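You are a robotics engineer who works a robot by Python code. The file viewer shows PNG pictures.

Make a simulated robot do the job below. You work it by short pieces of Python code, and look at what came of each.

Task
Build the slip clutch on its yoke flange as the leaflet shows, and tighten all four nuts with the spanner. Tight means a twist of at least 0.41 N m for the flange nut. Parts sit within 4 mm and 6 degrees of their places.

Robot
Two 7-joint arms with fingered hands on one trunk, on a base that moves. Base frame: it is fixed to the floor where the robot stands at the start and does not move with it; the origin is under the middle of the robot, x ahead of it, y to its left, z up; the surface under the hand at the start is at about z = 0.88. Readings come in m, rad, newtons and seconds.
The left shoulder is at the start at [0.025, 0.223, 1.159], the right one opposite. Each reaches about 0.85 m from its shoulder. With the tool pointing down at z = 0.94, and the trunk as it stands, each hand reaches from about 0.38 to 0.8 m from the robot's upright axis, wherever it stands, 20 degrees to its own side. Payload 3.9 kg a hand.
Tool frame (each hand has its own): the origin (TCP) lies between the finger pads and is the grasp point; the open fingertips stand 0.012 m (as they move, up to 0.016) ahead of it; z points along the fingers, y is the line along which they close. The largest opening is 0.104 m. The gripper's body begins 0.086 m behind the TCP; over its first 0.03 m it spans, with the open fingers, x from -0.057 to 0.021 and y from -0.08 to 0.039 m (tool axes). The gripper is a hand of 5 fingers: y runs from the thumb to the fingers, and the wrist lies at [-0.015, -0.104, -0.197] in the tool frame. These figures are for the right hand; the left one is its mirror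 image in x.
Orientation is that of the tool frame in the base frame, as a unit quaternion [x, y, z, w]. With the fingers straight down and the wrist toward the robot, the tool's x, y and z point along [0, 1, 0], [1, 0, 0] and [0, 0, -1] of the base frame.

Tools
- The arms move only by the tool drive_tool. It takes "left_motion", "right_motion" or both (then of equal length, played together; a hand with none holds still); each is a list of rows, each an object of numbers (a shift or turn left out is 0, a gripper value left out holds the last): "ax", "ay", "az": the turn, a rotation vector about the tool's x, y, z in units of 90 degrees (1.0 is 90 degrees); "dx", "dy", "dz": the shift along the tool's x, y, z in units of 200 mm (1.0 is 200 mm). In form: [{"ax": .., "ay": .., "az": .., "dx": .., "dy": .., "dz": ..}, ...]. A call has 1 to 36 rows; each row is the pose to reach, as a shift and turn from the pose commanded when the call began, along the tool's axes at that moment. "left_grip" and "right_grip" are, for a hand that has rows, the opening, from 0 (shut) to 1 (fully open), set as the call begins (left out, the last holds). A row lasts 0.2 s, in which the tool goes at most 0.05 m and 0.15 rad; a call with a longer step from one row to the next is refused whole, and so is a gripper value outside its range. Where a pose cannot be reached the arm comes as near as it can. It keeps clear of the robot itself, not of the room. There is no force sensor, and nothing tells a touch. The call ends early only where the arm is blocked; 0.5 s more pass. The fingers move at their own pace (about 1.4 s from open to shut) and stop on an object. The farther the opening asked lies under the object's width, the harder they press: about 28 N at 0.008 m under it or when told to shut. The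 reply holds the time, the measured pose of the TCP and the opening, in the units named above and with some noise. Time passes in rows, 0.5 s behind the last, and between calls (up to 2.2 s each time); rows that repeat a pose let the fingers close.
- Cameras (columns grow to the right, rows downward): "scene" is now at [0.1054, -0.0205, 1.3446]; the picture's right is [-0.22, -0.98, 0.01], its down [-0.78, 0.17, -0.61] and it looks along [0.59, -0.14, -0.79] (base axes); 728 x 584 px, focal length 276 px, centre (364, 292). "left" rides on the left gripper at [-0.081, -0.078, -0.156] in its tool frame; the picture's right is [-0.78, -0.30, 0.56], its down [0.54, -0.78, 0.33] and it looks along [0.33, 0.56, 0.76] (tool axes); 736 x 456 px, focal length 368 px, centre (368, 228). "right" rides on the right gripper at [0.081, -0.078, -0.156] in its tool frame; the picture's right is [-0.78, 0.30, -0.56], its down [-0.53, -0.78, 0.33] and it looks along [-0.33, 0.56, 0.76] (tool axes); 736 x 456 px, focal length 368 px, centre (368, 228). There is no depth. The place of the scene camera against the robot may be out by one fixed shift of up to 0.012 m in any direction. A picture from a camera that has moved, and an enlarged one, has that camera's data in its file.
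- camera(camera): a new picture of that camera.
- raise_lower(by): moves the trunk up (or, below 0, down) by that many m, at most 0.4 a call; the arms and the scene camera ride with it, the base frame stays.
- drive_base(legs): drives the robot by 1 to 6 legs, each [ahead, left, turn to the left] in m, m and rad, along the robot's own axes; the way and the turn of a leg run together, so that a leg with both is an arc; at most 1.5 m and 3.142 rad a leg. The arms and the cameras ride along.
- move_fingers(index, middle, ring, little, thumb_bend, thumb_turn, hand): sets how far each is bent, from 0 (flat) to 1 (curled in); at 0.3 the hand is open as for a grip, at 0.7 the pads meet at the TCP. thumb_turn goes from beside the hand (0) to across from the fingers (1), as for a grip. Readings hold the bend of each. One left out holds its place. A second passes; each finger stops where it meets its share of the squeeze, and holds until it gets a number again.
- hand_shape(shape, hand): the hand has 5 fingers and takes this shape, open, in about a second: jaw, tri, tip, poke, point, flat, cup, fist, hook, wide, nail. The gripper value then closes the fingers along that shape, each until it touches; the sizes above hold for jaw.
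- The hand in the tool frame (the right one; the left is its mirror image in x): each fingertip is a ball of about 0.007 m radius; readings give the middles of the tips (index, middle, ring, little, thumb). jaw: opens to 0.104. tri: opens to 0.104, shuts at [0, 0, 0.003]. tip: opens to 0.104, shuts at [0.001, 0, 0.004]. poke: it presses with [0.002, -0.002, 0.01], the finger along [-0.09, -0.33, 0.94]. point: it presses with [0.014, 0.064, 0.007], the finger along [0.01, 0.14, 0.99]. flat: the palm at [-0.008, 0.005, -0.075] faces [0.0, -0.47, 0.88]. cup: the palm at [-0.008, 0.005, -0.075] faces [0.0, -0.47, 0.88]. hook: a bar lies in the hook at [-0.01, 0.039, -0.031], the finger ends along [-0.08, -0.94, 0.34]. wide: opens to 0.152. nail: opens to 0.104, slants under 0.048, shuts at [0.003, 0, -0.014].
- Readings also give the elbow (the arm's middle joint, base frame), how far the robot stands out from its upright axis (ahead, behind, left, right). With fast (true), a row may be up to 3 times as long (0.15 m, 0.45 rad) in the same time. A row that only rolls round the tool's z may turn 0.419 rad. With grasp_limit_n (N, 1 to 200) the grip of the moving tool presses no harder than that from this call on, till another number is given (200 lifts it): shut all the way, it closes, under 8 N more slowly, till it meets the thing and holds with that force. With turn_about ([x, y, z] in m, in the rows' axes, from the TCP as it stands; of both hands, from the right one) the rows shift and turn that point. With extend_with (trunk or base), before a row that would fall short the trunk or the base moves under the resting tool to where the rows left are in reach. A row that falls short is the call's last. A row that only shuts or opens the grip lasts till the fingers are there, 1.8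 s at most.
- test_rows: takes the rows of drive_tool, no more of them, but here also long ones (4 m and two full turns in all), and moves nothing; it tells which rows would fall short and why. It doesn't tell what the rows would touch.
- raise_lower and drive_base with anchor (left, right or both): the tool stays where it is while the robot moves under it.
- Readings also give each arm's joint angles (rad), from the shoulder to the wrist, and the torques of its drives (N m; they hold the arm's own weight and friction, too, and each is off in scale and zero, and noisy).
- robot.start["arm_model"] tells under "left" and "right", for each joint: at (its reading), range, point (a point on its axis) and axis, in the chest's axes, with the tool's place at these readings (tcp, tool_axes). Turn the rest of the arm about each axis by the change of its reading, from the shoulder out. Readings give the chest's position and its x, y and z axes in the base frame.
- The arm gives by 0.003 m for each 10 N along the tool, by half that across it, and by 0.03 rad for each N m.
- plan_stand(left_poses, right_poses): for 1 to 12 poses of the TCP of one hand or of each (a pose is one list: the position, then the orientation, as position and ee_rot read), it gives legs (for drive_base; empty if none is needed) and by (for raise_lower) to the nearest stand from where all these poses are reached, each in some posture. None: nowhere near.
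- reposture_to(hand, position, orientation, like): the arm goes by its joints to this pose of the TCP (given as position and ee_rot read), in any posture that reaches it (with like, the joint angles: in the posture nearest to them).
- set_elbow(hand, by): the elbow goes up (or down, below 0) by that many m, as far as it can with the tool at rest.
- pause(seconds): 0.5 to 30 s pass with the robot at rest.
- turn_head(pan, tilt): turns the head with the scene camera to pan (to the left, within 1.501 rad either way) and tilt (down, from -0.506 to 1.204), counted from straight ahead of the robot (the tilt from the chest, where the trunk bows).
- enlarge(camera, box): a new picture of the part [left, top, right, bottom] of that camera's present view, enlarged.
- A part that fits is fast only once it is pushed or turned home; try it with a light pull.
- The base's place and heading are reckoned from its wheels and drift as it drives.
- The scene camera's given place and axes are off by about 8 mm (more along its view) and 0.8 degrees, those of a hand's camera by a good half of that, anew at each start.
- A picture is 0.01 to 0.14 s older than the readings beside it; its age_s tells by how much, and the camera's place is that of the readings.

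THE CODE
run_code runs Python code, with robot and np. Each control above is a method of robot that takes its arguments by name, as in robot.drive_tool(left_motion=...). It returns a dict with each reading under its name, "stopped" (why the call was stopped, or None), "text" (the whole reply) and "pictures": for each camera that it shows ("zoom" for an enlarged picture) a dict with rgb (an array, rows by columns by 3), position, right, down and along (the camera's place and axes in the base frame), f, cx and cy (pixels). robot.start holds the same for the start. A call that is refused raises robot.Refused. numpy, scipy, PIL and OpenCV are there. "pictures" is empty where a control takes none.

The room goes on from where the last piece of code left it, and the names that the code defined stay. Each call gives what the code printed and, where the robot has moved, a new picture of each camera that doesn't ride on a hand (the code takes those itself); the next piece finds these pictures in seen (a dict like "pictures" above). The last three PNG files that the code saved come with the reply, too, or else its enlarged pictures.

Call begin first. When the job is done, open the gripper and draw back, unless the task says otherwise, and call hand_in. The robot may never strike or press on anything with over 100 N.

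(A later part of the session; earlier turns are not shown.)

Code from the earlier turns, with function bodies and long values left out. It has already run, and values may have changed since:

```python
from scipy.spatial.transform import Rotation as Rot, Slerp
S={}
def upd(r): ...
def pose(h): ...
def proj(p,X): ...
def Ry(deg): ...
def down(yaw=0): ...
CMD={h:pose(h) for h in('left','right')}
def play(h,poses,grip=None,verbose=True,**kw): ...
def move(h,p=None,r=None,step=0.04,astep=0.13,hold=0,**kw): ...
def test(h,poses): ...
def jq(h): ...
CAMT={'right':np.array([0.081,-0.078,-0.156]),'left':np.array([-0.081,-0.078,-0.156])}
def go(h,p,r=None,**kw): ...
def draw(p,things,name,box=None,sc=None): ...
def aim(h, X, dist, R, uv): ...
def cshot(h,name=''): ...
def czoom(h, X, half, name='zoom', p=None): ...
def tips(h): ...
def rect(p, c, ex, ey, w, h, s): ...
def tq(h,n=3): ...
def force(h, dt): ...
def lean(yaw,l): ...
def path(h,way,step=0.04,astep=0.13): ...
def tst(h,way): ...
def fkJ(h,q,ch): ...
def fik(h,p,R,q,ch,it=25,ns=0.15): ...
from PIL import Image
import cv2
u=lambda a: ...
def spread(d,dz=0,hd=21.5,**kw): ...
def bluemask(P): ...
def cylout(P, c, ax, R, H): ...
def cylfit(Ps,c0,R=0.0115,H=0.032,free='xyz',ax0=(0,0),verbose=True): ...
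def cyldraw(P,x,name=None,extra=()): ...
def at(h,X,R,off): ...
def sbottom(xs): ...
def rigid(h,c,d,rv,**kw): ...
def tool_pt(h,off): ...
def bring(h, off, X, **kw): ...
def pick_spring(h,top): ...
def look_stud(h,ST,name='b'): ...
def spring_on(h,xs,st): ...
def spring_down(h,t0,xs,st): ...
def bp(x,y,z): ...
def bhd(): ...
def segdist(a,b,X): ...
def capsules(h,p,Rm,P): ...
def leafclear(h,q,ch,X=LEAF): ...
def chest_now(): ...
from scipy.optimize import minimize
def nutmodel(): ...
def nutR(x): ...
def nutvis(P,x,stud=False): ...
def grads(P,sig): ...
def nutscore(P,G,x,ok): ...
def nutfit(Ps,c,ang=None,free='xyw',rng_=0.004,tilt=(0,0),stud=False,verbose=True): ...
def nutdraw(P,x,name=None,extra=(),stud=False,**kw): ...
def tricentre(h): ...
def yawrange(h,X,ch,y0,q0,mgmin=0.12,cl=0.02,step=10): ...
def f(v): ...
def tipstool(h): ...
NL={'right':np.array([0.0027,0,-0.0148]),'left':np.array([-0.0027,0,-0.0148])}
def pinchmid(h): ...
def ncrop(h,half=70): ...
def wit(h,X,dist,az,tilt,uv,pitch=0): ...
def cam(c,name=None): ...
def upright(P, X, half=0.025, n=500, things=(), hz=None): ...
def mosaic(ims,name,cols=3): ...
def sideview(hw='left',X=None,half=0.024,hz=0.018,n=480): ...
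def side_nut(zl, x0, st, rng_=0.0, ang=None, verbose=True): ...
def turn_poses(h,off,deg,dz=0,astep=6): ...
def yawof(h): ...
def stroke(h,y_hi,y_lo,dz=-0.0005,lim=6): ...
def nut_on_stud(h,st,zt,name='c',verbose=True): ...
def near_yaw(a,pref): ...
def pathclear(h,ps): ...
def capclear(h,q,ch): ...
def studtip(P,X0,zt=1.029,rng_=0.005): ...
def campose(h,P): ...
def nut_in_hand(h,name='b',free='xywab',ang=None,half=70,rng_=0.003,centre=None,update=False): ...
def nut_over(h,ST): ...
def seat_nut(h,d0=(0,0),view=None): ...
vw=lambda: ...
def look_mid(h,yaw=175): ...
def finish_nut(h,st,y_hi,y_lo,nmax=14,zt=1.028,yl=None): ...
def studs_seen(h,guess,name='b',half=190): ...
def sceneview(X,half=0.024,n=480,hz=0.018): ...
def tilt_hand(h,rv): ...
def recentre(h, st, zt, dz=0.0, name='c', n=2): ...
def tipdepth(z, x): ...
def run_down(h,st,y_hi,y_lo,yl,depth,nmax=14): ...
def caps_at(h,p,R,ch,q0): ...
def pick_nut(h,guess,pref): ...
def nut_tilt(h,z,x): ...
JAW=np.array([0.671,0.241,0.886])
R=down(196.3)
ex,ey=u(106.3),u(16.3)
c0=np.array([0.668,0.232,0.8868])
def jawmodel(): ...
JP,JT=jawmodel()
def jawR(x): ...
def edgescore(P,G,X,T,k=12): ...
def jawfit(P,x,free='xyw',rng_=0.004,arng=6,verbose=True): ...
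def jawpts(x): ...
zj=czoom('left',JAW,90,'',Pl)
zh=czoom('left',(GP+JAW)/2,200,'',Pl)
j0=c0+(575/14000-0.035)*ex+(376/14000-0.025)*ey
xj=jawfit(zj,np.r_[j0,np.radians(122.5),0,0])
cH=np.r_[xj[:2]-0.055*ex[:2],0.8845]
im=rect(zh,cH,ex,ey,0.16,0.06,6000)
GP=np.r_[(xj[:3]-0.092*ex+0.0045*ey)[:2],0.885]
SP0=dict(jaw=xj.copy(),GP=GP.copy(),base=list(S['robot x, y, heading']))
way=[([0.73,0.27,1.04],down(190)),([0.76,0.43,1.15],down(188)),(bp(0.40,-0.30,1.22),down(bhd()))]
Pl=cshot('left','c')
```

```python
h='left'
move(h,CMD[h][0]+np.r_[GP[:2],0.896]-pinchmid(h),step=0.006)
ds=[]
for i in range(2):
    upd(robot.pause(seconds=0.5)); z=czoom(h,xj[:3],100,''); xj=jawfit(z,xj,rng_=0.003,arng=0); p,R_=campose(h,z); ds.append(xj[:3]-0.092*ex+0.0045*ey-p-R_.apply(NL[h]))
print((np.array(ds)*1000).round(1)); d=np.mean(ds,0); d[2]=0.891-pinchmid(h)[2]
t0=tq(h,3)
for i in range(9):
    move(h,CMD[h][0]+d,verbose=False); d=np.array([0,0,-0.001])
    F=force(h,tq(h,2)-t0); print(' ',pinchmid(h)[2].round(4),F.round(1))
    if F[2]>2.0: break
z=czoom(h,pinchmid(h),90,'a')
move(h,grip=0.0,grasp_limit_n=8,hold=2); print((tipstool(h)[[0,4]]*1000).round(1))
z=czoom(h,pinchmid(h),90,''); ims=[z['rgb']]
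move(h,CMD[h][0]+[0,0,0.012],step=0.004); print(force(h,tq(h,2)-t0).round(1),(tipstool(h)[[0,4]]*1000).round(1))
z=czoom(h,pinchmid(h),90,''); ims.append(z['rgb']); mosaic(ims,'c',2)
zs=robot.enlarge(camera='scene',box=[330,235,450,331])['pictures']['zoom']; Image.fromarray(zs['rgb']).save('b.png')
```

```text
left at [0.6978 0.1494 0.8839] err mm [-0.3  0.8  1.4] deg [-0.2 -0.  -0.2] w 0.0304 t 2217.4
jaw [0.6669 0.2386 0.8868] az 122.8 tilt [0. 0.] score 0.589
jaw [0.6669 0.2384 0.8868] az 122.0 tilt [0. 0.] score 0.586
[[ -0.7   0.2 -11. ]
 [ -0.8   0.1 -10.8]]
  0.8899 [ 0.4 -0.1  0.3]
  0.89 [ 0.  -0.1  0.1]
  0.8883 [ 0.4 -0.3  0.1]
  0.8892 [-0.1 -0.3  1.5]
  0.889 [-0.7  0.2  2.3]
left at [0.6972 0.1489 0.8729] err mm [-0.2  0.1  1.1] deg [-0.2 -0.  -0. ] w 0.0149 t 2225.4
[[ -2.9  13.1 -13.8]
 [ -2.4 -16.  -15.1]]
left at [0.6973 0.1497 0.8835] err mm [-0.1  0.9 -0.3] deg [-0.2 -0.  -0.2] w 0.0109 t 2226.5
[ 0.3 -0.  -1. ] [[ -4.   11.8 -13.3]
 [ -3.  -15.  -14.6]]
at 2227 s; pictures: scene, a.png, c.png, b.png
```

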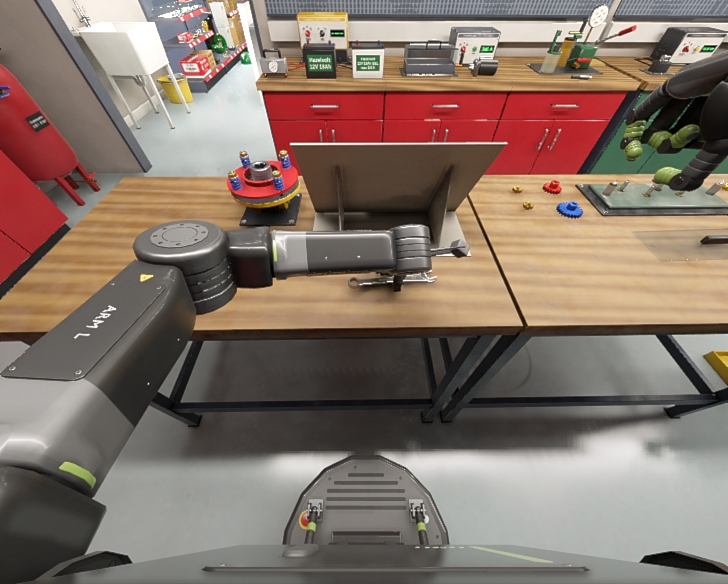

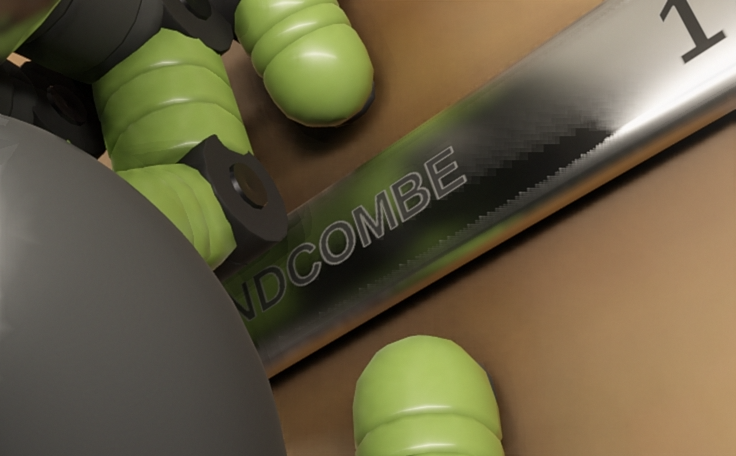

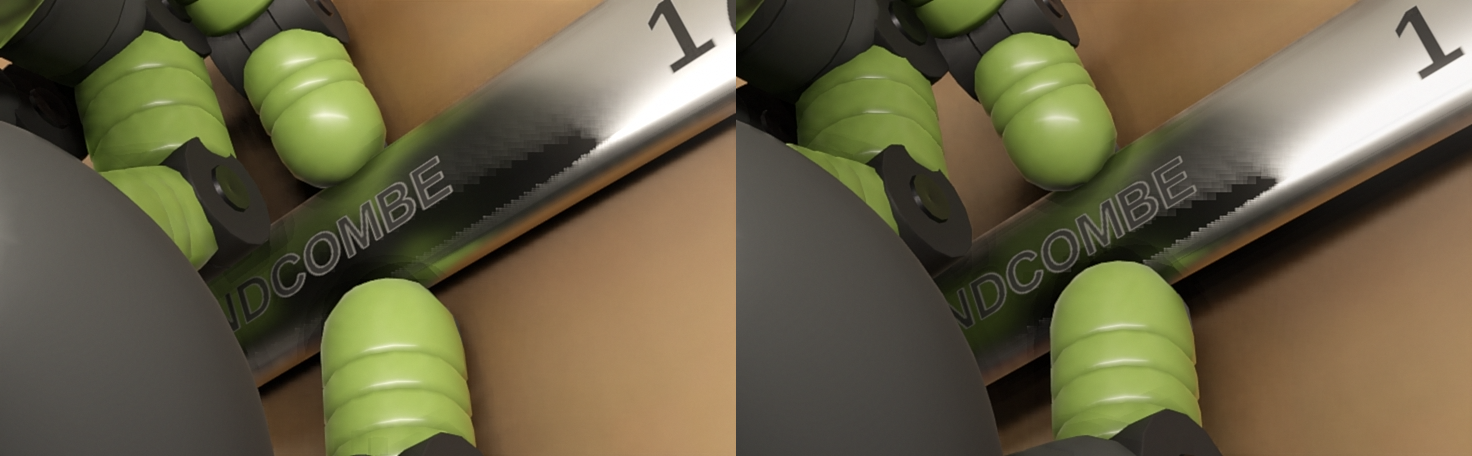

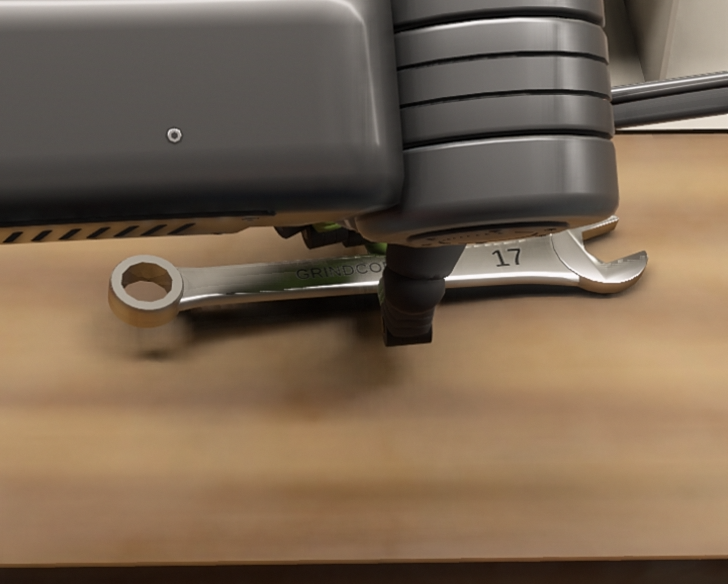

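```python
def spanner_in_hand(h,xprev,name='a',dzs=(0,),free='xyzwab'):
    z=czoom(h,xprev[:3],100,''); best=None
    for dz in dzs:
        y=jawfit(z,xprev+[0,0,dz,0,0,0],free,rng_=0.004,arng=3,verbose=False); s=edgescore(z,grads(z,1.5),jawpts(y),jawR(y).apply(JT))
        if best is None or s>best[0]: best=(s,y)
    y=best[1]; p,R_=campose(h,z); draw(z,[jawpts(y)],name,sc=1)
    print('jaw',y[:3].round(4),'az',np.degrees(y[3]).round(1),'tilt',np.degrees(y[4:]).round(1),'score',round(best[0],3),'| in tool mm',(R_.inv().apply(y[:3]-p)*1000).round(1)); return y,z
y,z=spanner_in_hand('left',xj,dzs=(0,0.005,0.01))
move(h,CMD[h][0]+[0,0,0.008],step=0.004); print((tipstool(h)[[0,4]]*1000).round(1))
y,z=spanner_in_hand('left',y,dzs=(0,0.005,0.01))
zs=robot.enlarge(camera='scene',box=[330,235,450,331])['pictures']['zoom']; Image.fromarray(zs['rgb']).save('b.png')
z=czoom(h,pinchmid(h),90,'c')
```

```text
jaw [0.6676 0.2392 0.8906] az 122.8 tilt [-4.8 -0.1] score 0.658 | in tool mm [-95.7   3.7  -5.7]
left at [0.6962 0.1489 0.8916] err mm [-1.2  0.1 -0.2] deg [-0.1 -0.1 -0.2] w 0.0109 t 2227.6
[[ -4.   11.8 -13.3]
 [ -3.  -15.  -14.6]]
jaw [0.6671 0.2394 0.896 ] az 122.7 tilt [-6.5  0.7] score 0.658 | in tool mm [-95.6   3.9  -4.3]
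at 2228 s; pictures: scene, a.png, b.png, c.png
```

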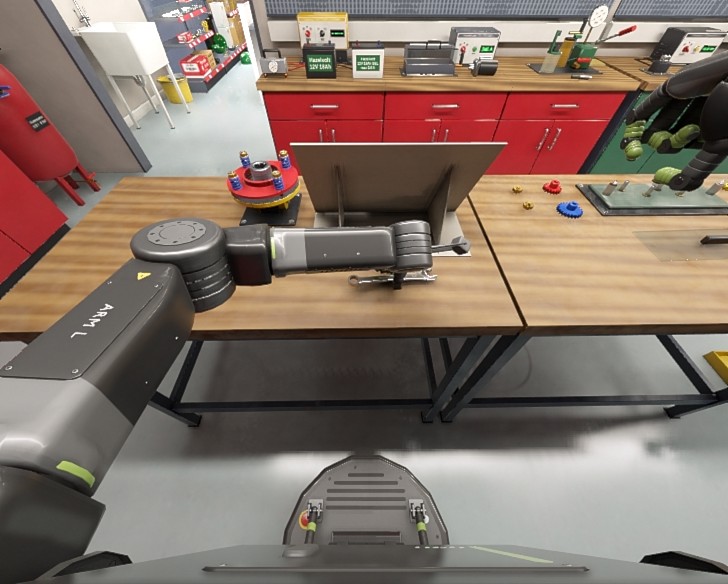

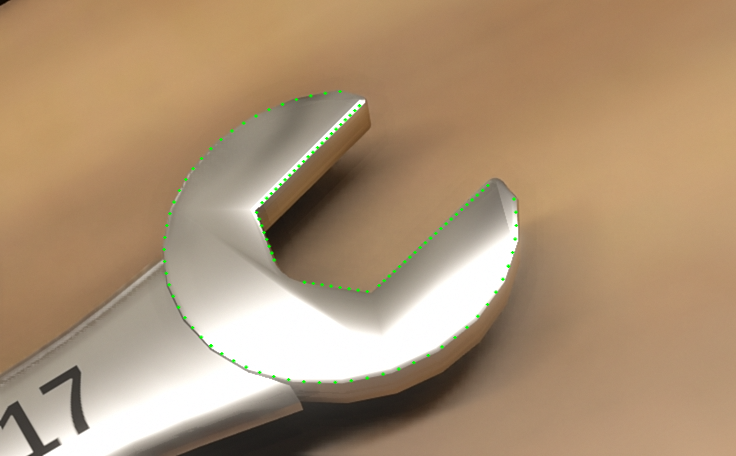

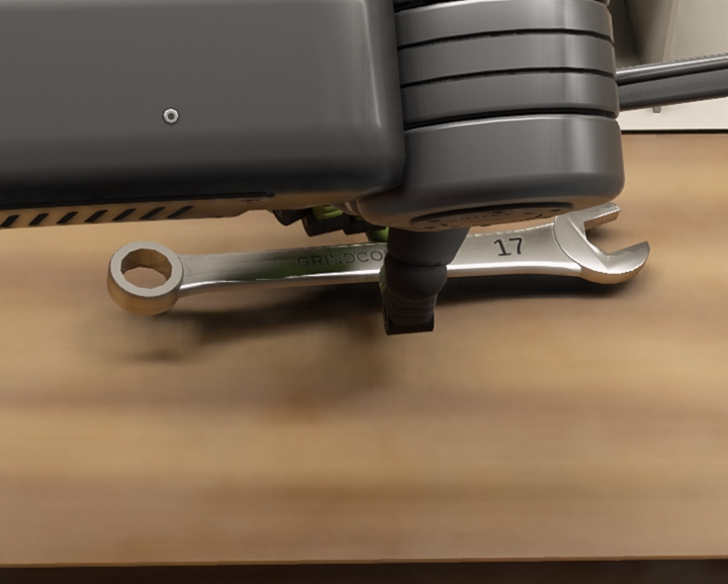

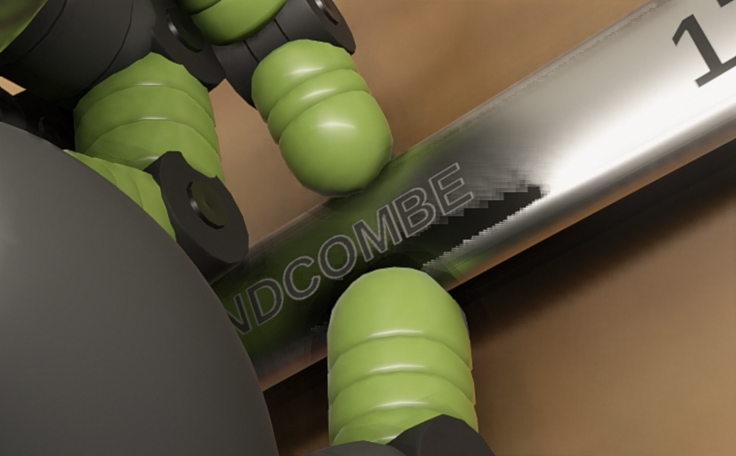

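```python
for i in range(2):
    upd(robot.pause(seconds=4)); y,z=spanner_in_hand('left',y); print((tipstool(h)[[0,4]]*1000).round(1).tolist())
move(h,grip=0.0,grasp_limit_n=14,hold=3)
y,z=spanner_in_hand('left',y); print((tipstool(h)[[0,4]]*1000).round(1).tolist())
p0=CMD[h][0].copy()
play(h,path(h,[(p0+[0.02,0,0.004],R),(p0+[0,-0.02,0.004],R),(p0,R)],0.012))
y,z=spanner_in_hand('left',y); print((tipstool(h)[[0,4]]*1000).round(1).tolist())
upd(robot.pause(seconds=6)); y,z=spanner_in_hand('left',y); print((tipstool(h)[[0,4]]*1000).round(1).tolist())
z=czoom(h,pinchmid(h),90,'c')
```

```text
jaw [0.6715 0.2396 0.8899] az 123.9 tilt [-9.1 -5.1] score 0.576 | in tool mm [-94.6  -0.5   1.8]
[[-3.0, 11.3, -13.7], [-2.8, -15.2, -14.0]]
jaw [0.6716 0.2404 0.8901] az 119.5 tilt [-9.4  2.6] score 0.657 | in tool mm [-95.2  -0.9   1.6]
[[-3.1, 11.8, -12.9], [-2.6, -14.8, -15.0]]
left at [0.6962 0.149  0.8919] err mm [-1.2  0.2  0.1] deg [-0.1 -0.1 -0.2] w 0.0088 t 2236.5
jaw [0.6708 0.2404 0.8915] az 121.3 tilt [-8.4  2.6] score 0.598 | in tool mm [-95.4   0.2   0.7]
[[-2.9, 9.9, -13.6], [-2.8, -14.6, -13.4]]
left at [0.6971 0.1502 0.8926] err mm [-0.3  1.4  0.8] deg [-0.1 -0.1 -0.2] w 0.007 t 2238.4
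jaw [0.6744 0.2426 0.8944] az 122.6 tilt [-17.1  16.9] score 0.695 | in tool mm [-96.   -2.1  -0.8]
[[-4.8, 9.9, -12.3], [-3.8, -15.0, -12.8]]
jaw [0.6767 0.2394 0.8945] az 118.3 tilt [-25.3  24. ] score 0.354 | in tool mm [-93.7  -5.1  -2.2]
[[-2.9, 11.5, -11.7], [-3.1, -13.9, -14.8]]
at 2244 s; pictures: scene, a.png, c.png
```

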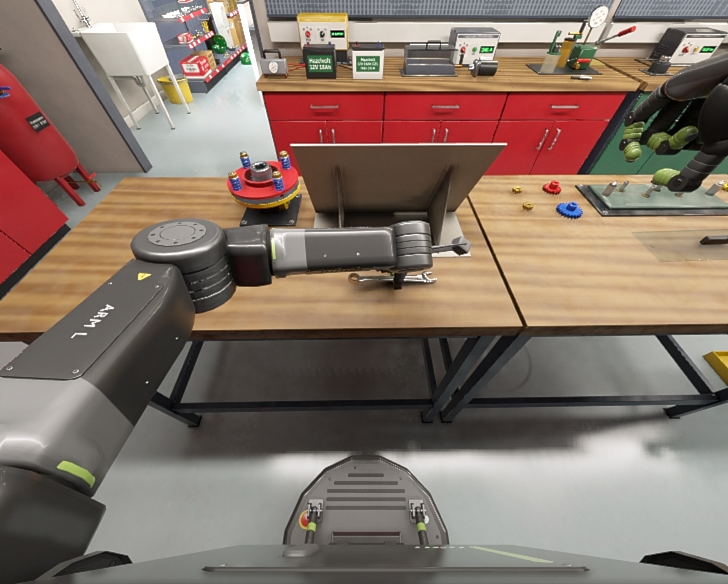

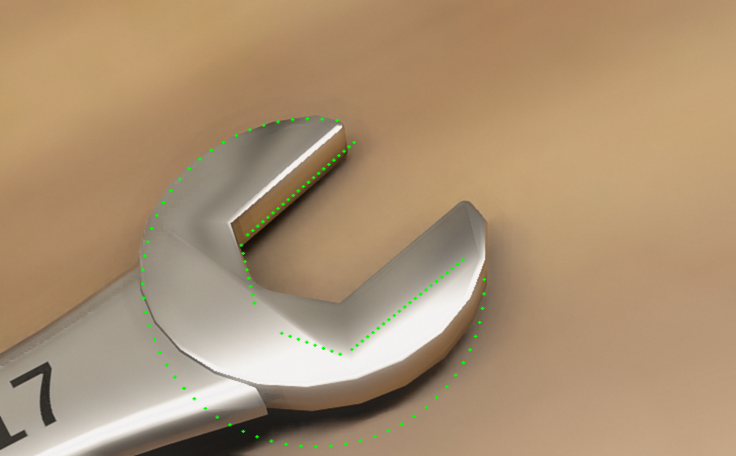

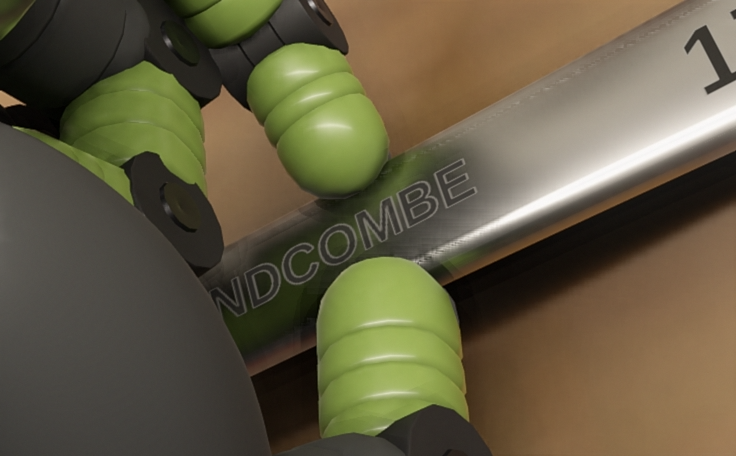

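```python
import inspect
P=cshot('left','a')
Ps=cshot('scene','b')
Pr=cshot('right','c')
print(pose('left'), tips('left'))
print(S.keys())
```

```text
(array([0.6971, 0.1498, 0.8923]), Rotation.from_matrix(array([[ 0.2773, -0.9608,  0.    ],
                            [-0.9608, -0.2773, -0.    ],
                            [ 0.    ,  0.    , -1.    ]]))) [[0.6852 0.1494 0.904 ]
 [0.701  0.1419 0.9515]
 [0.7084 0.127  0.9583]
 [0.7124 0.115  0.963 ]
 [0.7096 0.1566 0.9071]]
dict_keys(['stopped', 't', 'left_position', 'left_ee_rot', 'left_width', 'left_shape', 'left_bend', 'left_fingertips', 'left_joint angles', 'left_joint torques', 'left_elbow', 'right_position', 'right_ee_rot', 'right_width', 'right_shape', 'right_bend', 'right_fingertips', 'right_joint angles', 'right_joint torques', 'right_elbow', 'trunk travel left (down, up)', 'robot x, y, heading', 'stands out', 'chest position', 'chest axes', 'head pan, tilt', 'arm_model', 'taken', 'right hand out of reach, approached as far as the arm can', "right joints allow a turn about the tool's z of", "left joints allow a turn about the tool's z of", 'left hand out of reach, approached as far as the arm can'])
at 2244 s; pictures: a.png, b.png, c.png
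```

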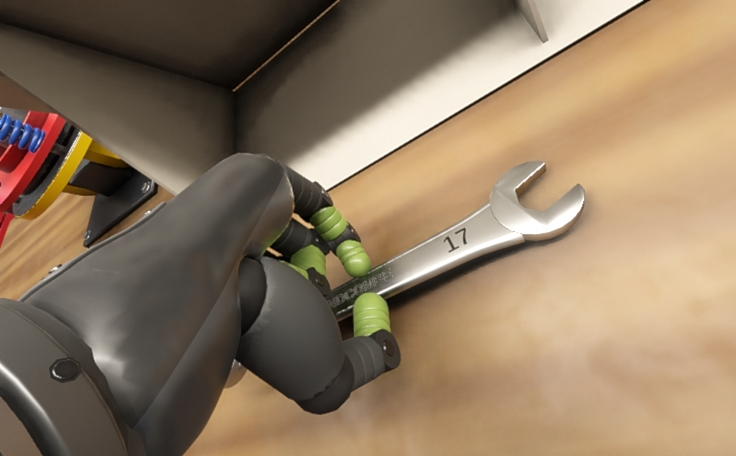

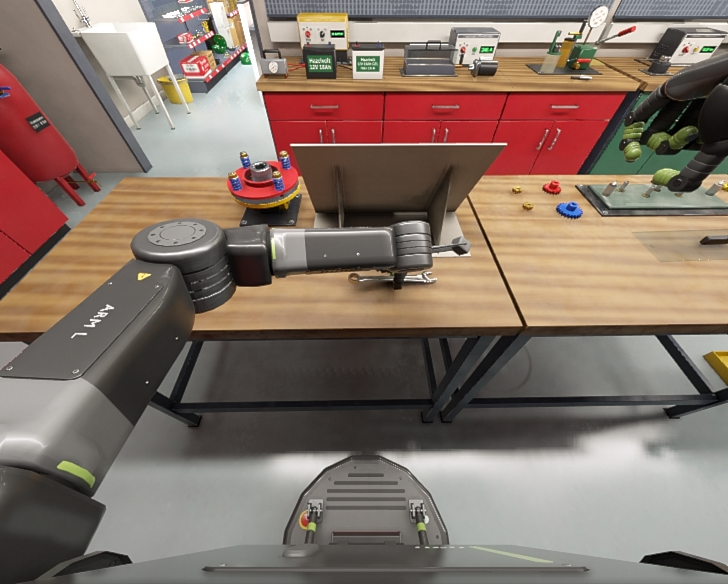

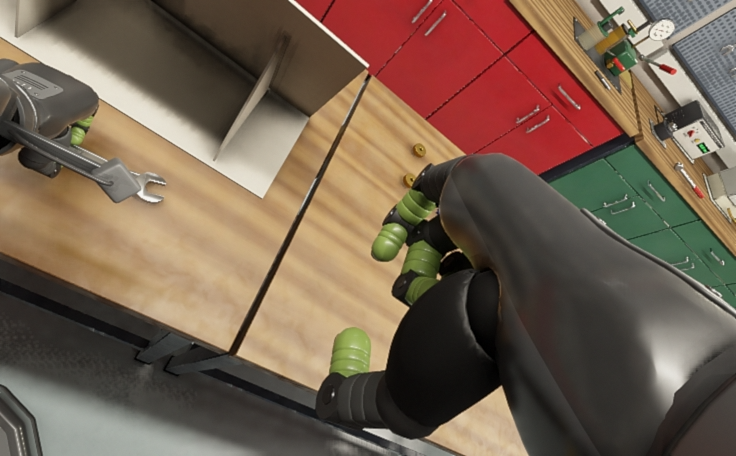

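```python
import dis, io
def brief(f):
    out=[]
    for i in dis.get_instructions(f):
        if i.opname.startswith(('LOAD_','STORE_','BINARY_OP','COMPARE','KW_NAMES','RETURN')) and i.argrepr:
            out.append(('>' if i.opname.startswith('STORE') else '')+i.argrepr.replace('NULL + ','').replace(' + NULL','').replace('NULL|self + ','')[:40])
    print(f.__name__,':',' '.join(out)[:1100]);print()
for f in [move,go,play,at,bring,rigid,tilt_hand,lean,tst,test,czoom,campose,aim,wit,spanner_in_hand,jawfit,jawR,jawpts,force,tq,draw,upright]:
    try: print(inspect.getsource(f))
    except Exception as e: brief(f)
```

```text
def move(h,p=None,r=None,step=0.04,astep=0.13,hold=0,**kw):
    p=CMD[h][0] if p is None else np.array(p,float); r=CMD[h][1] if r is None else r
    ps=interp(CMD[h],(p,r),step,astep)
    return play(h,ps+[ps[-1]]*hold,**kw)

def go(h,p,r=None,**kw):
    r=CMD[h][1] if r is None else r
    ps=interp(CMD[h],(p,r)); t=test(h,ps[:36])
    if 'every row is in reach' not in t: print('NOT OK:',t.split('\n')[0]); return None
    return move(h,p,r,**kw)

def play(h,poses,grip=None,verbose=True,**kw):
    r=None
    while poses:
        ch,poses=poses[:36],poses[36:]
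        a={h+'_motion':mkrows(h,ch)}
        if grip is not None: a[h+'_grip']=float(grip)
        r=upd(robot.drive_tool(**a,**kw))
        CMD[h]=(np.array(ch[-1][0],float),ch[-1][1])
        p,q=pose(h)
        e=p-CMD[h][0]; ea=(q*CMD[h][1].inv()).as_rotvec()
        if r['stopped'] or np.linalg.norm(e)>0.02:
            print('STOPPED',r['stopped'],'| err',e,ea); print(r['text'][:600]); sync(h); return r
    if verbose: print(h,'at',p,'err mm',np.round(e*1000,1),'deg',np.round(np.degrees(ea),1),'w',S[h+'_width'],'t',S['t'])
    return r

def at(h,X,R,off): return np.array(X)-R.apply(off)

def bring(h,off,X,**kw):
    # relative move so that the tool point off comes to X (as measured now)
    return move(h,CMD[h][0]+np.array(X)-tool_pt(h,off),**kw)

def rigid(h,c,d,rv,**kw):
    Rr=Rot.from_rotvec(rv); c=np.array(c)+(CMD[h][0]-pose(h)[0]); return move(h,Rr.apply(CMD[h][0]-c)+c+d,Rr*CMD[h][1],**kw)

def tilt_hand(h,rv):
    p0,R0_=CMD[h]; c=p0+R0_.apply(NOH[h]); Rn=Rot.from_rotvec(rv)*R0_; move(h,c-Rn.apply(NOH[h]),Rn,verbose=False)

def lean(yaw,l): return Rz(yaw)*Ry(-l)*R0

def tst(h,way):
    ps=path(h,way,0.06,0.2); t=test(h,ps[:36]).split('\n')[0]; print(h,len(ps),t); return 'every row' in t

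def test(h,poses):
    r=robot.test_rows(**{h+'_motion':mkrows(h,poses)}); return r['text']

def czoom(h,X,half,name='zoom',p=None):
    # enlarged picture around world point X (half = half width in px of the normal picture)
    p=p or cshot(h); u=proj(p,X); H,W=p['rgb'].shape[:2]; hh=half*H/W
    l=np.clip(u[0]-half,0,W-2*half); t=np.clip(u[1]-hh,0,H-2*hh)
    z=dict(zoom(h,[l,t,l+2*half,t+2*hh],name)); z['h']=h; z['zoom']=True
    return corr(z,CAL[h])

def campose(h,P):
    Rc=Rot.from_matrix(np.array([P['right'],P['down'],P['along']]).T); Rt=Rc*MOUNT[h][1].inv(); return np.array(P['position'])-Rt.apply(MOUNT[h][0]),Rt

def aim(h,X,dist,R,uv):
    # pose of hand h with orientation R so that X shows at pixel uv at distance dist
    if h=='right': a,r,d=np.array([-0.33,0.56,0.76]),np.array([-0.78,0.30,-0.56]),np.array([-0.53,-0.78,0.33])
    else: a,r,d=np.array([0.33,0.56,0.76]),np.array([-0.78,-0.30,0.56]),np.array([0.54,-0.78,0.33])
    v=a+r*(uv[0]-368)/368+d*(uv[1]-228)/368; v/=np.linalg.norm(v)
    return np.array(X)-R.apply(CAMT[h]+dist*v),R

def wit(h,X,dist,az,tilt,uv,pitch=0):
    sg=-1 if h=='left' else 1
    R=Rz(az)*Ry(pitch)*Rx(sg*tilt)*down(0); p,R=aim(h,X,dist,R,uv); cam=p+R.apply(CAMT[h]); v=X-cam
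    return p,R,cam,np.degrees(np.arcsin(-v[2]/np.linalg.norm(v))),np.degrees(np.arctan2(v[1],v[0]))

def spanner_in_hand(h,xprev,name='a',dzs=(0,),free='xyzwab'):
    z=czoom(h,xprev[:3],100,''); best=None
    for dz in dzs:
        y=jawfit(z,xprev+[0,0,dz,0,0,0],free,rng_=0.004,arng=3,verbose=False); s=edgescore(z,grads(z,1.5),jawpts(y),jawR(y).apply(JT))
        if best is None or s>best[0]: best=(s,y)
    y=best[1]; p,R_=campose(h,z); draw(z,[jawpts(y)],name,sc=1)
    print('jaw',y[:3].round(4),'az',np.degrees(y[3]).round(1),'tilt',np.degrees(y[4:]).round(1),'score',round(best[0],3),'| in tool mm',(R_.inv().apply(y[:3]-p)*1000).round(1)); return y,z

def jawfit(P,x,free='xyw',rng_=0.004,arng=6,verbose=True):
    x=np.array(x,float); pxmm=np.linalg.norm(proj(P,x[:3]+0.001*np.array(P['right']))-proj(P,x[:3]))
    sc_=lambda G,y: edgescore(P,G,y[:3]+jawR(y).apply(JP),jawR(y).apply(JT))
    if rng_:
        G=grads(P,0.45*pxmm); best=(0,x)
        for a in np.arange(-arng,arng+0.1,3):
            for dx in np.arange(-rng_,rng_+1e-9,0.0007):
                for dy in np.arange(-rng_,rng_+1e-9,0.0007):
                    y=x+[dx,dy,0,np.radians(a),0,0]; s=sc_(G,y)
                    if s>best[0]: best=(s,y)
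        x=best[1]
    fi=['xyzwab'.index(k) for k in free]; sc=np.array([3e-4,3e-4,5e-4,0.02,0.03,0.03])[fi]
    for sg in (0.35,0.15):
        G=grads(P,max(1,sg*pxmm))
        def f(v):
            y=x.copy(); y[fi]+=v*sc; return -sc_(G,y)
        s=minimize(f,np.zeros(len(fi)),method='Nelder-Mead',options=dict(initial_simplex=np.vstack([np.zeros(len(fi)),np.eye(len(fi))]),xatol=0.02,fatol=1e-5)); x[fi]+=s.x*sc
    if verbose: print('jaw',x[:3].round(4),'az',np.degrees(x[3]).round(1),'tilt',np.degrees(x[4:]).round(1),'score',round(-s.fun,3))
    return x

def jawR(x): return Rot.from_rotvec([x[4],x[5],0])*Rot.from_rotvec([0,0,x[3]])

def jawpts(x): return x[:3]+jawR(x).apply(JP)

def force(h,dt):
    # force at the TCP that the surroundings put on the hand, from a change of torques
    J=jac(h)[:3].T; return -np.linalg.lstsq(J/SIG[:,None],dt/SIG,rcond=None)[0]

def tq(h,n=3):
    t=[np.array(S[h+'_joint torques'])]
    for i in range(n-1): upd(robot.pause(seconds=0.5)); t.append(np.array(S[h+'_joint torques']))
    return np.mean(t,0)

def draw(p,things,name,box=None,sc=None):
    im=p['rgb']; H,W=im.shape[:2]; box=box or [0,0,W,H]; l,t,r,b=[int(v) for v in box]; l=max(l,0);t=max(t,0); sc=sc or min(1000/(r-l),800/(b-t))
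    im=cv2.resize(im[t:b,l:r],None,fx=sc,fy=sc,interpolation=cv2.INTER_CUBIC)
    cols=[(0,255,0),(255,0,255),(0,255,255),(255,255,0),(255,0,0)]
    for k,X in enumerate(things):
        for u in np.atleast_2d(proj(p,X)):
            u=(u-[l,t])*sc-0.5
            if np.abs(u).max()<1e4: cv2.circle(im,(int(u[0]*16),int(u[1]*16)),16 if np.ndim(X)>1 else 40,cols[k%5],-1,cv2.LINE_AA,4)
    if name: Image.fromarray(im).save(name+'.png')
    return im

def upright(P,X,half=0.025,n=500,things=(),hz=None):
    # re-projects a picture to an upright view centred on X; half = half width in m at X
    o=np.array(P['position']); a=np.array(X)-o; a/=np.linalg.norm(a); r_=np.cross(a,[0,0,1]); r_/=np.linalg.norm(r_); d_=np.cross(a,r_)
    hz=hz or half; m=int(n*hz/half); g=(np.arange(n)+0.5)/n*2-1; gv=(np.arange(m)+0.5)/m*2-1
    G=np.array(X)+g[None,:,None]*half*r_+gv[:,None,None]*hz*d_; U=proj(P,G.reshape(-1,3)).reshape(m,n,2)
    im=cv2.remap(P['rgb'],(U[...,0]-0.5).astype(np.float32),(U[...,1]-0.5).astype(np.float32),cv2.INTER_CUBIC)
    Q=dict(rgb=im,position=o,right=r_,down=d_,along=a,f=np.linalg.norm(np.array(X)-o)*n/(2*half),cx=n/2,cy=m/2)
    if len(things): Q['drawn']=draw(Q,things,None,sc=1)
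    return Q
at 2244 s; pictures: none, as the robot has not moved
```

```python
h='left'
print(pinchmid(h), S['left_width'])
t0=tq(h,3)
p0=CMD[h][0].copy()
for dz in (0.008,0.014,0.017):
    move(h,p0-[0,0,dz],step=0.003,verbose=False); print(dz,pinchmid(h).round(4),S['left_width'],force(h,tq(h,2)-t0).round(1))
z=czoom(h,np.array([0.69,0.18,0.885]),160,'a')
```

```text
[0.6974 0.153  0.9056] 0.0082
0.008 [0.6989 0.1543 0.8978] 0.0073 [ 0.1 -0.1  0.9]
0.014 [0.6985 0.1533 0.8928] 0.0073 [-0.1 -0.2  4.1]
0.017 [0.6952 0.1539 0.8899] 0.0077 [0.  0.6 3.8]
at 2249 s; pictures: scene, a.png
```

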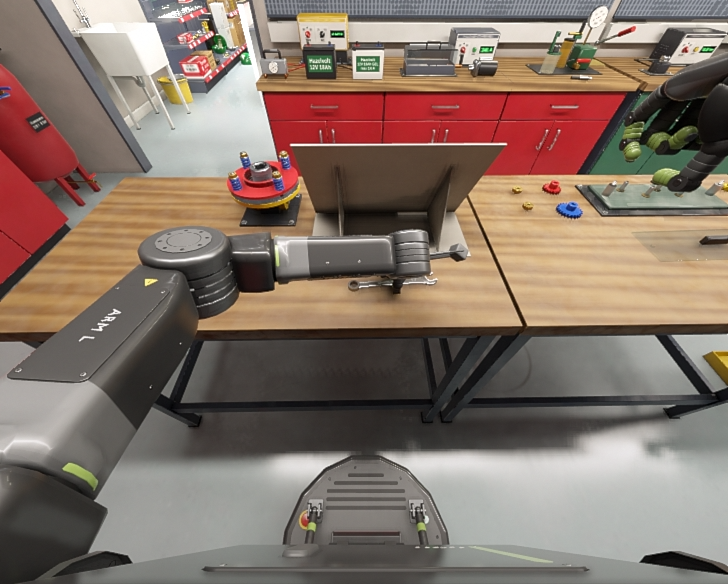

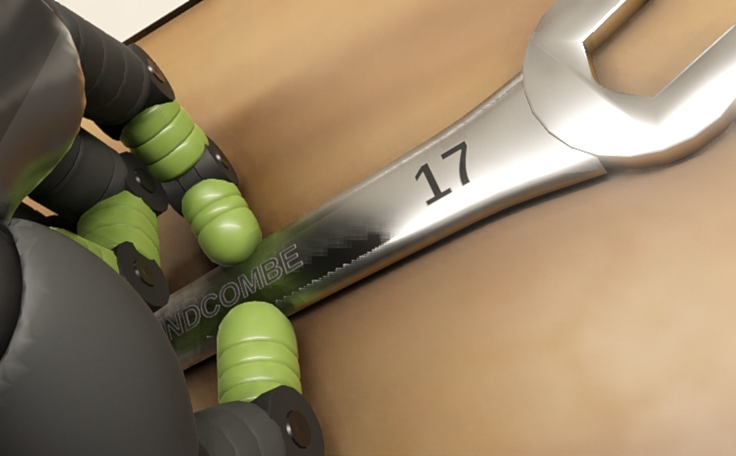

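```python
print(tips(h)[[0,4]], S['left_bend'])
play(h,[CMD[h]]*2,grip=0.30); print(tips(h)[[0,4]], force(h,tq(h,2)-t0).round(1))
move(h,CMD[h][0]+[0,0,0.025],step=0.008)
print(SP0, xj)
x0=np.array([0.668,0.2384,xj[2],np.radians(122.5),0,0])
z=czoom(h,x0[:3],100,''); xs=jawfit(z,x0,'xyw',rng_=0.008); draw(z,[jawpts(xs)],'a',sc=1)
P=cshot(h,'b')
```

```text
[[0.6825 0.1499 0.8889]
 [0.7082 0.1569 0.8913]] [0.73, 1.0, 1.0, 1.0, 0.5, 1.0]
left at [0.697  0.1491 0.8757] err mm [-0.4  0.3  0.9] deg [-0.2 -0.  -0.1] w 0.0326 t 2250.9
[[0.6745 0.1446 0.8896]
 [0.7194 0.1574 0.891 ]] [-0.2 -0.2  0.8]
left at [0.698  0.149  0.9005] err mm [0.6 0.2 0.7] deg [-0.   0.2 -0.1] w 0.0321 t 2252.5
{'jaw': array([0.6679, 0.2384, 0.8868, 2.1386, 0.    , 0.    ]), 'GP': array([0.6981, 0.1513, 0.885 ]), 'base': [1.227, 0.156, -3.031]} [0.6669 0.2384 0.8868 2.1295 0.     0.    ]
jaw [0.6706 0.2403 0.8868] az 118.4 tilt [0. 0.] score 0.607
at 2253 s; pictures: scene, a.png, b.png
```

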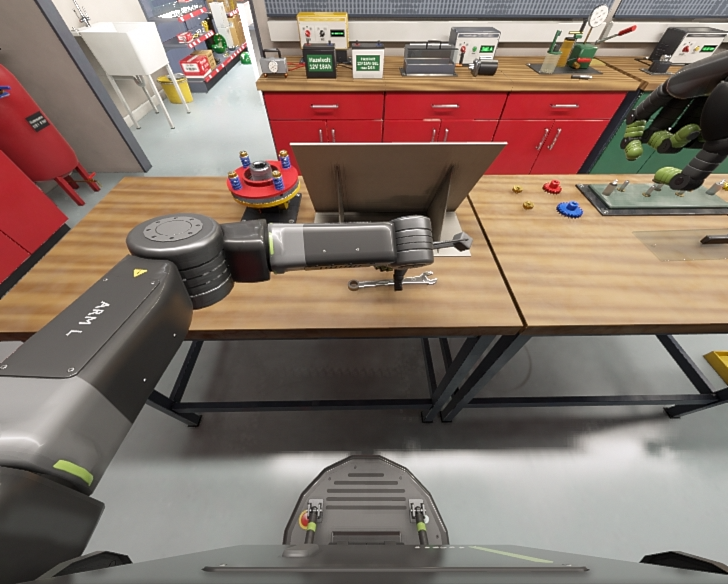

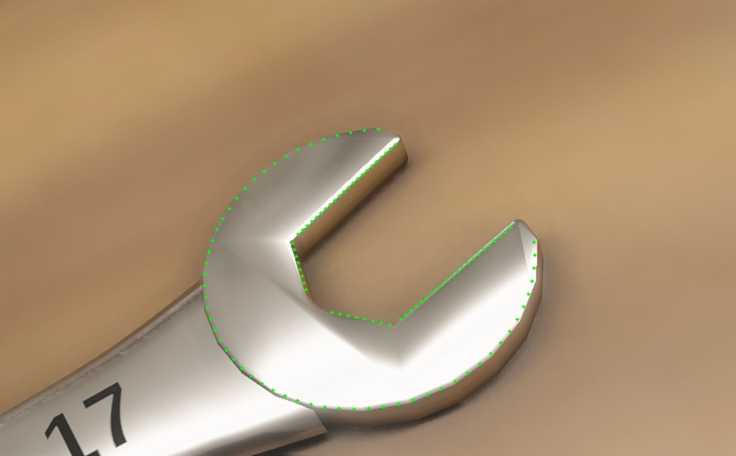

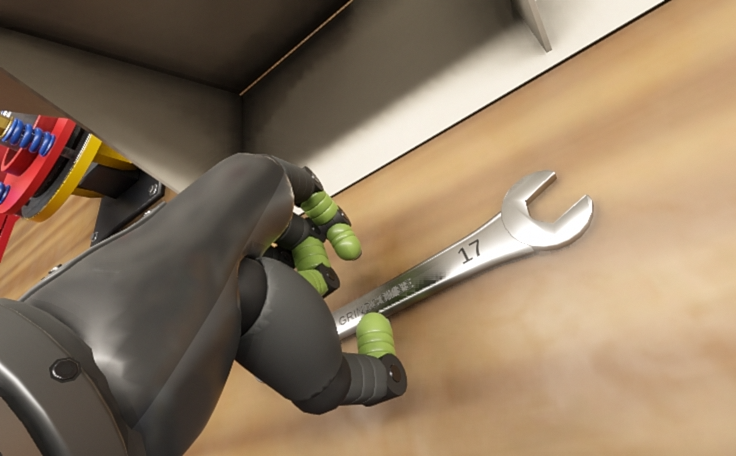

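```python
ex=u(np.degrees(xs[3])-16.2); ey=u(np.degrees(xs[3])-16.2-90)
rr=np.linalg.norm(JP[:,:2],axis=1); O=JP[rr>0.0135]
A=np.c_[2*O[:,:2],np.ones(len(O))]; c=np.linalg.lstsq(A,(O[:,:2]**2).sum(1),rcond=None)[0]; print('head centre',c[:2],np.sqrt(c[2]+c[0]**2+c[1]**2))
HC=np.r_[c[:2],0]
hc=xs[:3]+jawR(xs).apply(HC); print(hc)
for yaw in (192,205):
  for rho in (40,50):
    R=down(yaw)*Ry(rho); X=np.r_[hc[:2],0.92]
    print(yaw,rho,end=' '); tst('right',[(X+0.08*ex+[0,0,0.12],R),(X+0.05*ex+[0,0,0.03],R),(X,R)])
print(jq('right'))
print(CAMT)
```

```text
head centre [-0.0046  0.    ] 0.019
[0.6728 0.2363 0.8868]
192 40 right 8 every row is in reach
192 50 right 8 every row is in reach
205 40 right 8 every row is in reach
205 50 right 8 every row is in reach
[ 2.159  1.218 -1.438  2.04   1.566 -1.637  0.827]
{'right': array([ 0.081, -0.078, -0.156]), 'left': array([-0.081, -0.078, -0.156])}
at 2253 s; pictures: scene
```

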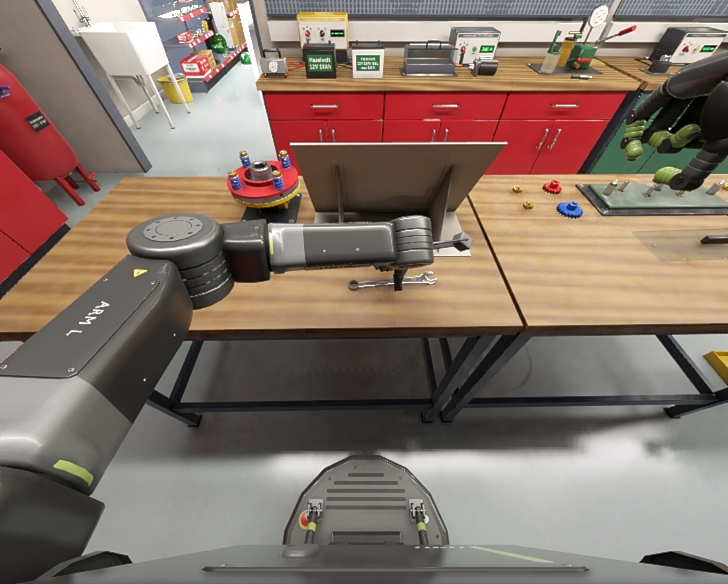

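```python
def capcap(ca,cb):
    best=9
    for i,(a,b,r) in enumerate(ca):
        X=np.linspace(a,b,25)
        for j,(c,d,r2) in enumerate(cb):
            v=segdist(c,d,X)-r-r2
            if v<best: best=v; w=(i,j)
    return round(best,3),w
def armcaps(h,ps):
    ch=chest_now(); q=jq(h)
    for p,R_ in ps: q,e,_=fik(h,np.array(p),R_,q,ch,it=14)
    p,Rm,J,P=fkJ(h,q,ch); return capsules(h,p,Rm,P),q,P
yl=np.degrees(xs[3])-16.2+90
G1=xs[:3]+0.0045*ey-0.068*ex
cl,ql,Pl=armcaps('left',path('left',[(np.r_[G1[:2],0.898],down(yl))]))
for yaw in (192,205):
  for rho in (40,50,55):
    R=down(yaw)*Ry(rho); X=np.r_[hc[:2],0.92]
    ps=path('right',[(X+0.08*ex+[0,0,0.12],R),(X+0.05*ex+[0,0,0.03],R),(X,R)])
    cr,qr,Pq=armcaps('right',ps)
    print(yaw,rho,'q',qr.round(2),'elbow',Pq[3].round(3),'wrist',Pq[5].round(3),'leaf',pathclear('right',ps).min(),'arms',capcap(cl,cr),'cam dist',np.linalg.norm(X+R.apply(CAMT['right'])-(np.r_[G1[:2],0.898]+down(yl).apply(CAMT['left']))).round(3))
```

```text
192 40 q [ 1.06  0.91 -1.24  1.65  1.39 -0.59  0.77] elbow [0.966 0.599 1.092] wrist [0.746 0.393 1.062] leaf 0.066 arms (np.float64(-0.013), (4, 4)) cam dist 0.043
192 50 q [ 0.9   0.9  -1.07  1.59  1.65 -0.55  0.52] elbow [0.981 0.598 1.063] wrist [0.741 0.415 1.035] leaf 0.067 arms (np.float64(0.001), (4, 4)) cam dist 0.057
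192 55 q [ 0.77  0.86 -0.91  1.55  1.73 -0.59  0.41] elbow [0.992 0.591 1.039] wrist [0.739 0.424 1.021] leaf 0.068 arms (np.float64(0.011), (4, 4)) cam dist 0.067
205 40 q [ 0.97  0.82 -1.03  1.48  1.69 -0.8   0.25] elbow [0.959 0.577 1.066] wrist [0.709 0.406 1.062] leaf 0.064 arms (np.float64(-0.001), (4, 4)) cam dist 0.055
205 50 q [ 0.81  0.74 -0.8   1.38  1.79 -0.9   0.12] elbow [0.97  0.562 1.029] wrist [0.699 0.426 1.035] leaf 0.064 arms (np.float64(0.018), (4, 4)) cam dist 0.074
205 55 q [ 0.75  0.69 -0.68  1.33  1.82 -0.96  0.08] elbow [0.975 0.551 1.012] wrist [0.695 0.435 1.021] leaf 0.065 arms (np.float64(0.024), (5, 7)) cam dist 0.085
at 2253 s; pictures: none, as the robot has not moved
```

```python
upd(robot.hand_shape(shape='tip',hand='right'))
RR=down(203)*Ry(52); Xh=np.r_[hc[:2],0.925]
ps=path('right',[(Xh+0.10*ex+[0,0,0.16],RR),(Xh+0.07*ex+[0,0,0.04],RR)])
print(test('right',ps).split('\n')[0], pathclear('right',ps).min())
play('right',ps,grip=0.56)
print(tipstool('right').round(4), S['right_elbow'])
Pr=cshot('right','a')
```

```text
every row is in reach 0.042
right at [0.6553 0.3079 0.9638] err mm [-2.7  3.2 -1.2] deg [-0.2 -0.2 -0.3] w 0.0593 t 2256.5
[[ 0.0001  0.0367  0.0042]
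 [-0.0095 -0.0031 -0.047 ]
 [-0.025  -0.0071 -0.0555]
 [-0.0359 -0.0079 -0.0621]
 [ 0.0002 -0.037   0.0032]] [0.9659, 0.611, 1.1314]
at 2256 s; pictures: scene, a.png
```

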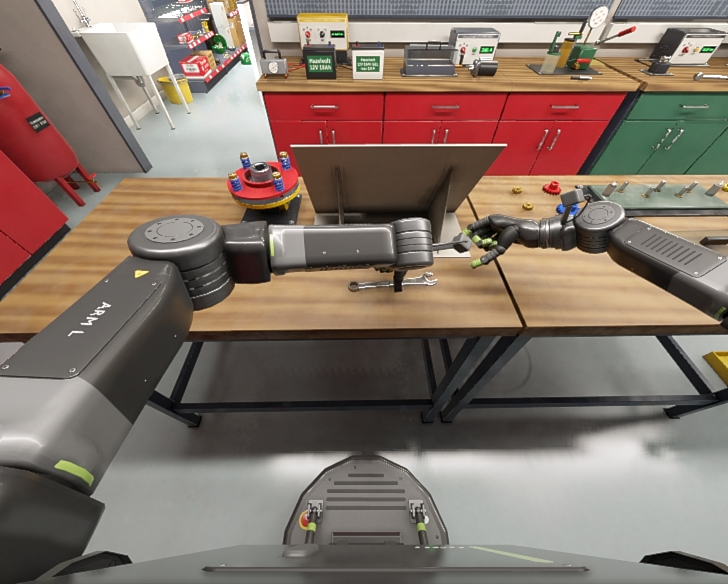

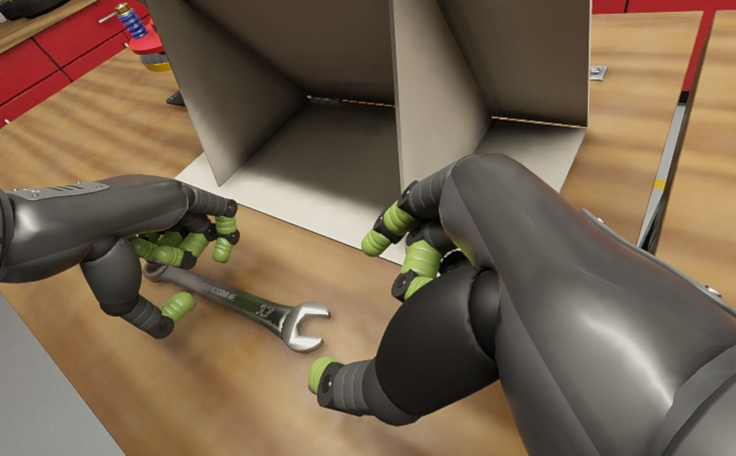

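```python
h='left'
Rl=down(yl)
move(h,at(h,np.r_[G1[:2],0.905],Rl,NL[h]),Rl,step=0.02,grip=0.28)
t0=tq(h,3)
e=np.r_[G1[:2],0.905]-np.mean([pinchmid(h)]+[(upd(robot.pause(seconds=0.5)),pinchmid(h))[1] for _ in range(2)],0); print('err',e.round(4))
move(h,CMD[h][0]+e+[0,0,-0.013],step=0.006); print(pinchmid(h).round(4),force(h,tq(h,2)-t0).round(1))
move(h,CMD[h][0]+[0,0,-0.004],step=0.003); print(pinchmid(h).round(4),force(h,tq(h,2)-t0).round(1))
z=czoom('right',G1,110,'a'); z=czoom('left',G1,110,'b')
```

```text
left at [0.6892 0.1728 0.8897] err mm [-0.7  0.6 -0.5] deg [0.1 0.1 0. ] w 0.0283 t 2257.4
err [-0.0001 -0.0001  0.0018]
left at [0.6893 0.1725 0.879 ] err mm [-0.5  0.5 -0. ] deg [-0.  -0.  -0.2] w 0.0278 t 2260.2
[0.6891 0.1744 0.8927] [-0.1  0.2 -0.7]
left at [0.69   0.1733 0.8762] err mm [0.2 1.3 1.2] deg [ 0.1  0.1 -0.2] w 0.0278 t 2261.5
[0.6899 0.1752 0.8899] [0.5 0.1 0.3]
at 2262 s; pictures: scene, a.png, b.png
```

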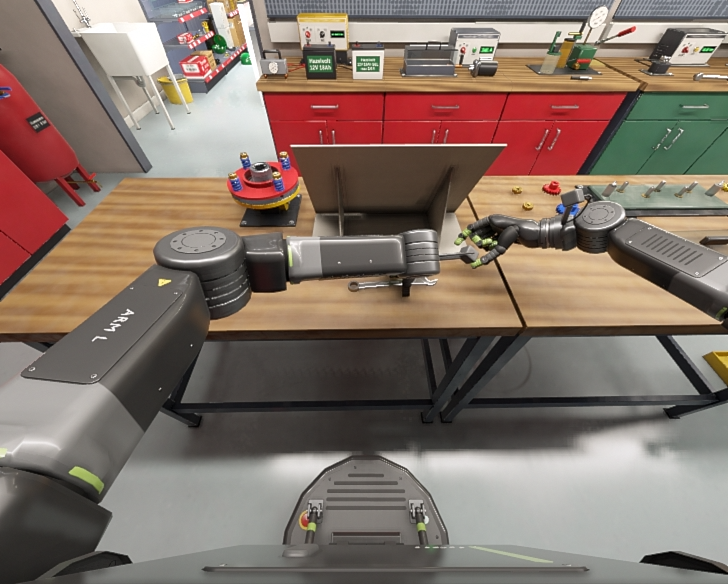

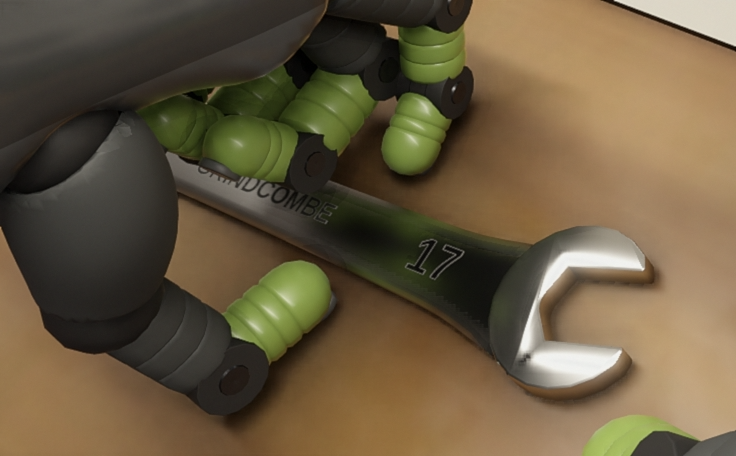

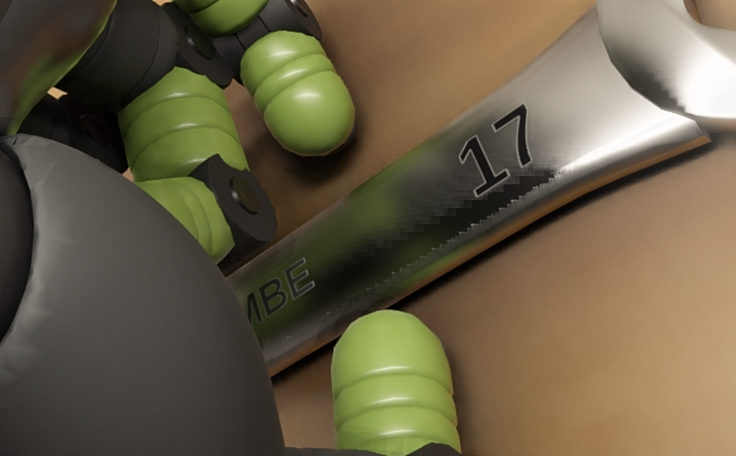

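```python
for k in range(3):
    move(h,CMD[h][0]+[0,0,-0.0015],step=0.003,verbose=False); f=force(h,tq(h,2)-t0); print(pinchmid(h).round(4),f.round(1))
    if f[2]>1.5: break
play(h,[CMD[h]],grip=0.0,grasp_limit_n=6); play(h,[CMD[h]]*2); print(tips(h)[[0,4]],force(h,tq(h,2)-t0).round(1))
PIV=np.r_[(xs[:3]+0.0045*ey-0.199*ex)[:2],0.880]
rvP=np.cross(ex,[0,0,1.0])   # positive turn raises the jaw
print('check',Rot.from_rotvec(0.1*rvP).apply(ex))
rigid(h,PIV,np.zeros(3),np.radians(11.5)*rvP,step=0.006,astep=0.03)
print(tips(h)[[0,4]],S['left_width'])
Rs=Rot.from_rotvec(np.radians(11)*rvP); xg=np.r_[Rs.apply(xs[:3]-PIV)+PIV,xs[3],(np.radians(11)*rvP)[:2]]
y1,z1=spanner_in_hand('left',xg,'a',dzs=(0,-0.003,-0.006))
z2=czoom('right',xg[:3],130,''); draw(z2,[jawpts(y1)],'b',sc=1)
```

```text
[0.6902 0.1737 0.8879] [-0.3  0.2 -0.3]
[0.6879 0.1734 0.8876] [-0.  -0.   1.4]
[0.6891 0.1746 0.8866] [ 0.2 -0.   4. ]
left at [0.6898 0.1727 0.8721] err mm [0.  0.7 1.6] deg [0.1 0.3 0. ] w 0.0211 t 2265.7
left at [0.69   0.1723 0.8719] err mm [0.2 0.3 1.4] deg [0.1 0.3 0. ] w 0.0146 t 2266.6
[[0.6782 0.1742 0.8871]
 [0.7073 0.1792 0.8876]] [ 0.3 -0.7  3.8]
check [-0.2099  0.9726  0.0998]
left at [0.6901 0.1718 0.8977] err mm [0.1 0.8 1.4] deg [-0.   0.2 -0. ] w 0.0107 t 2268.9
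[[0.68   0.1703 0.9119]
 [0.7067 0.1748 0.9122]] 0.0107
jaw [0.6788 0.2378 0.9243] az 118.4 tilt [11.3 -4.9] score 0.437 | in tool mm [-73.2  -1.3 -13.2]
at 2269 s; pictures: scene, a.png, b.png
```

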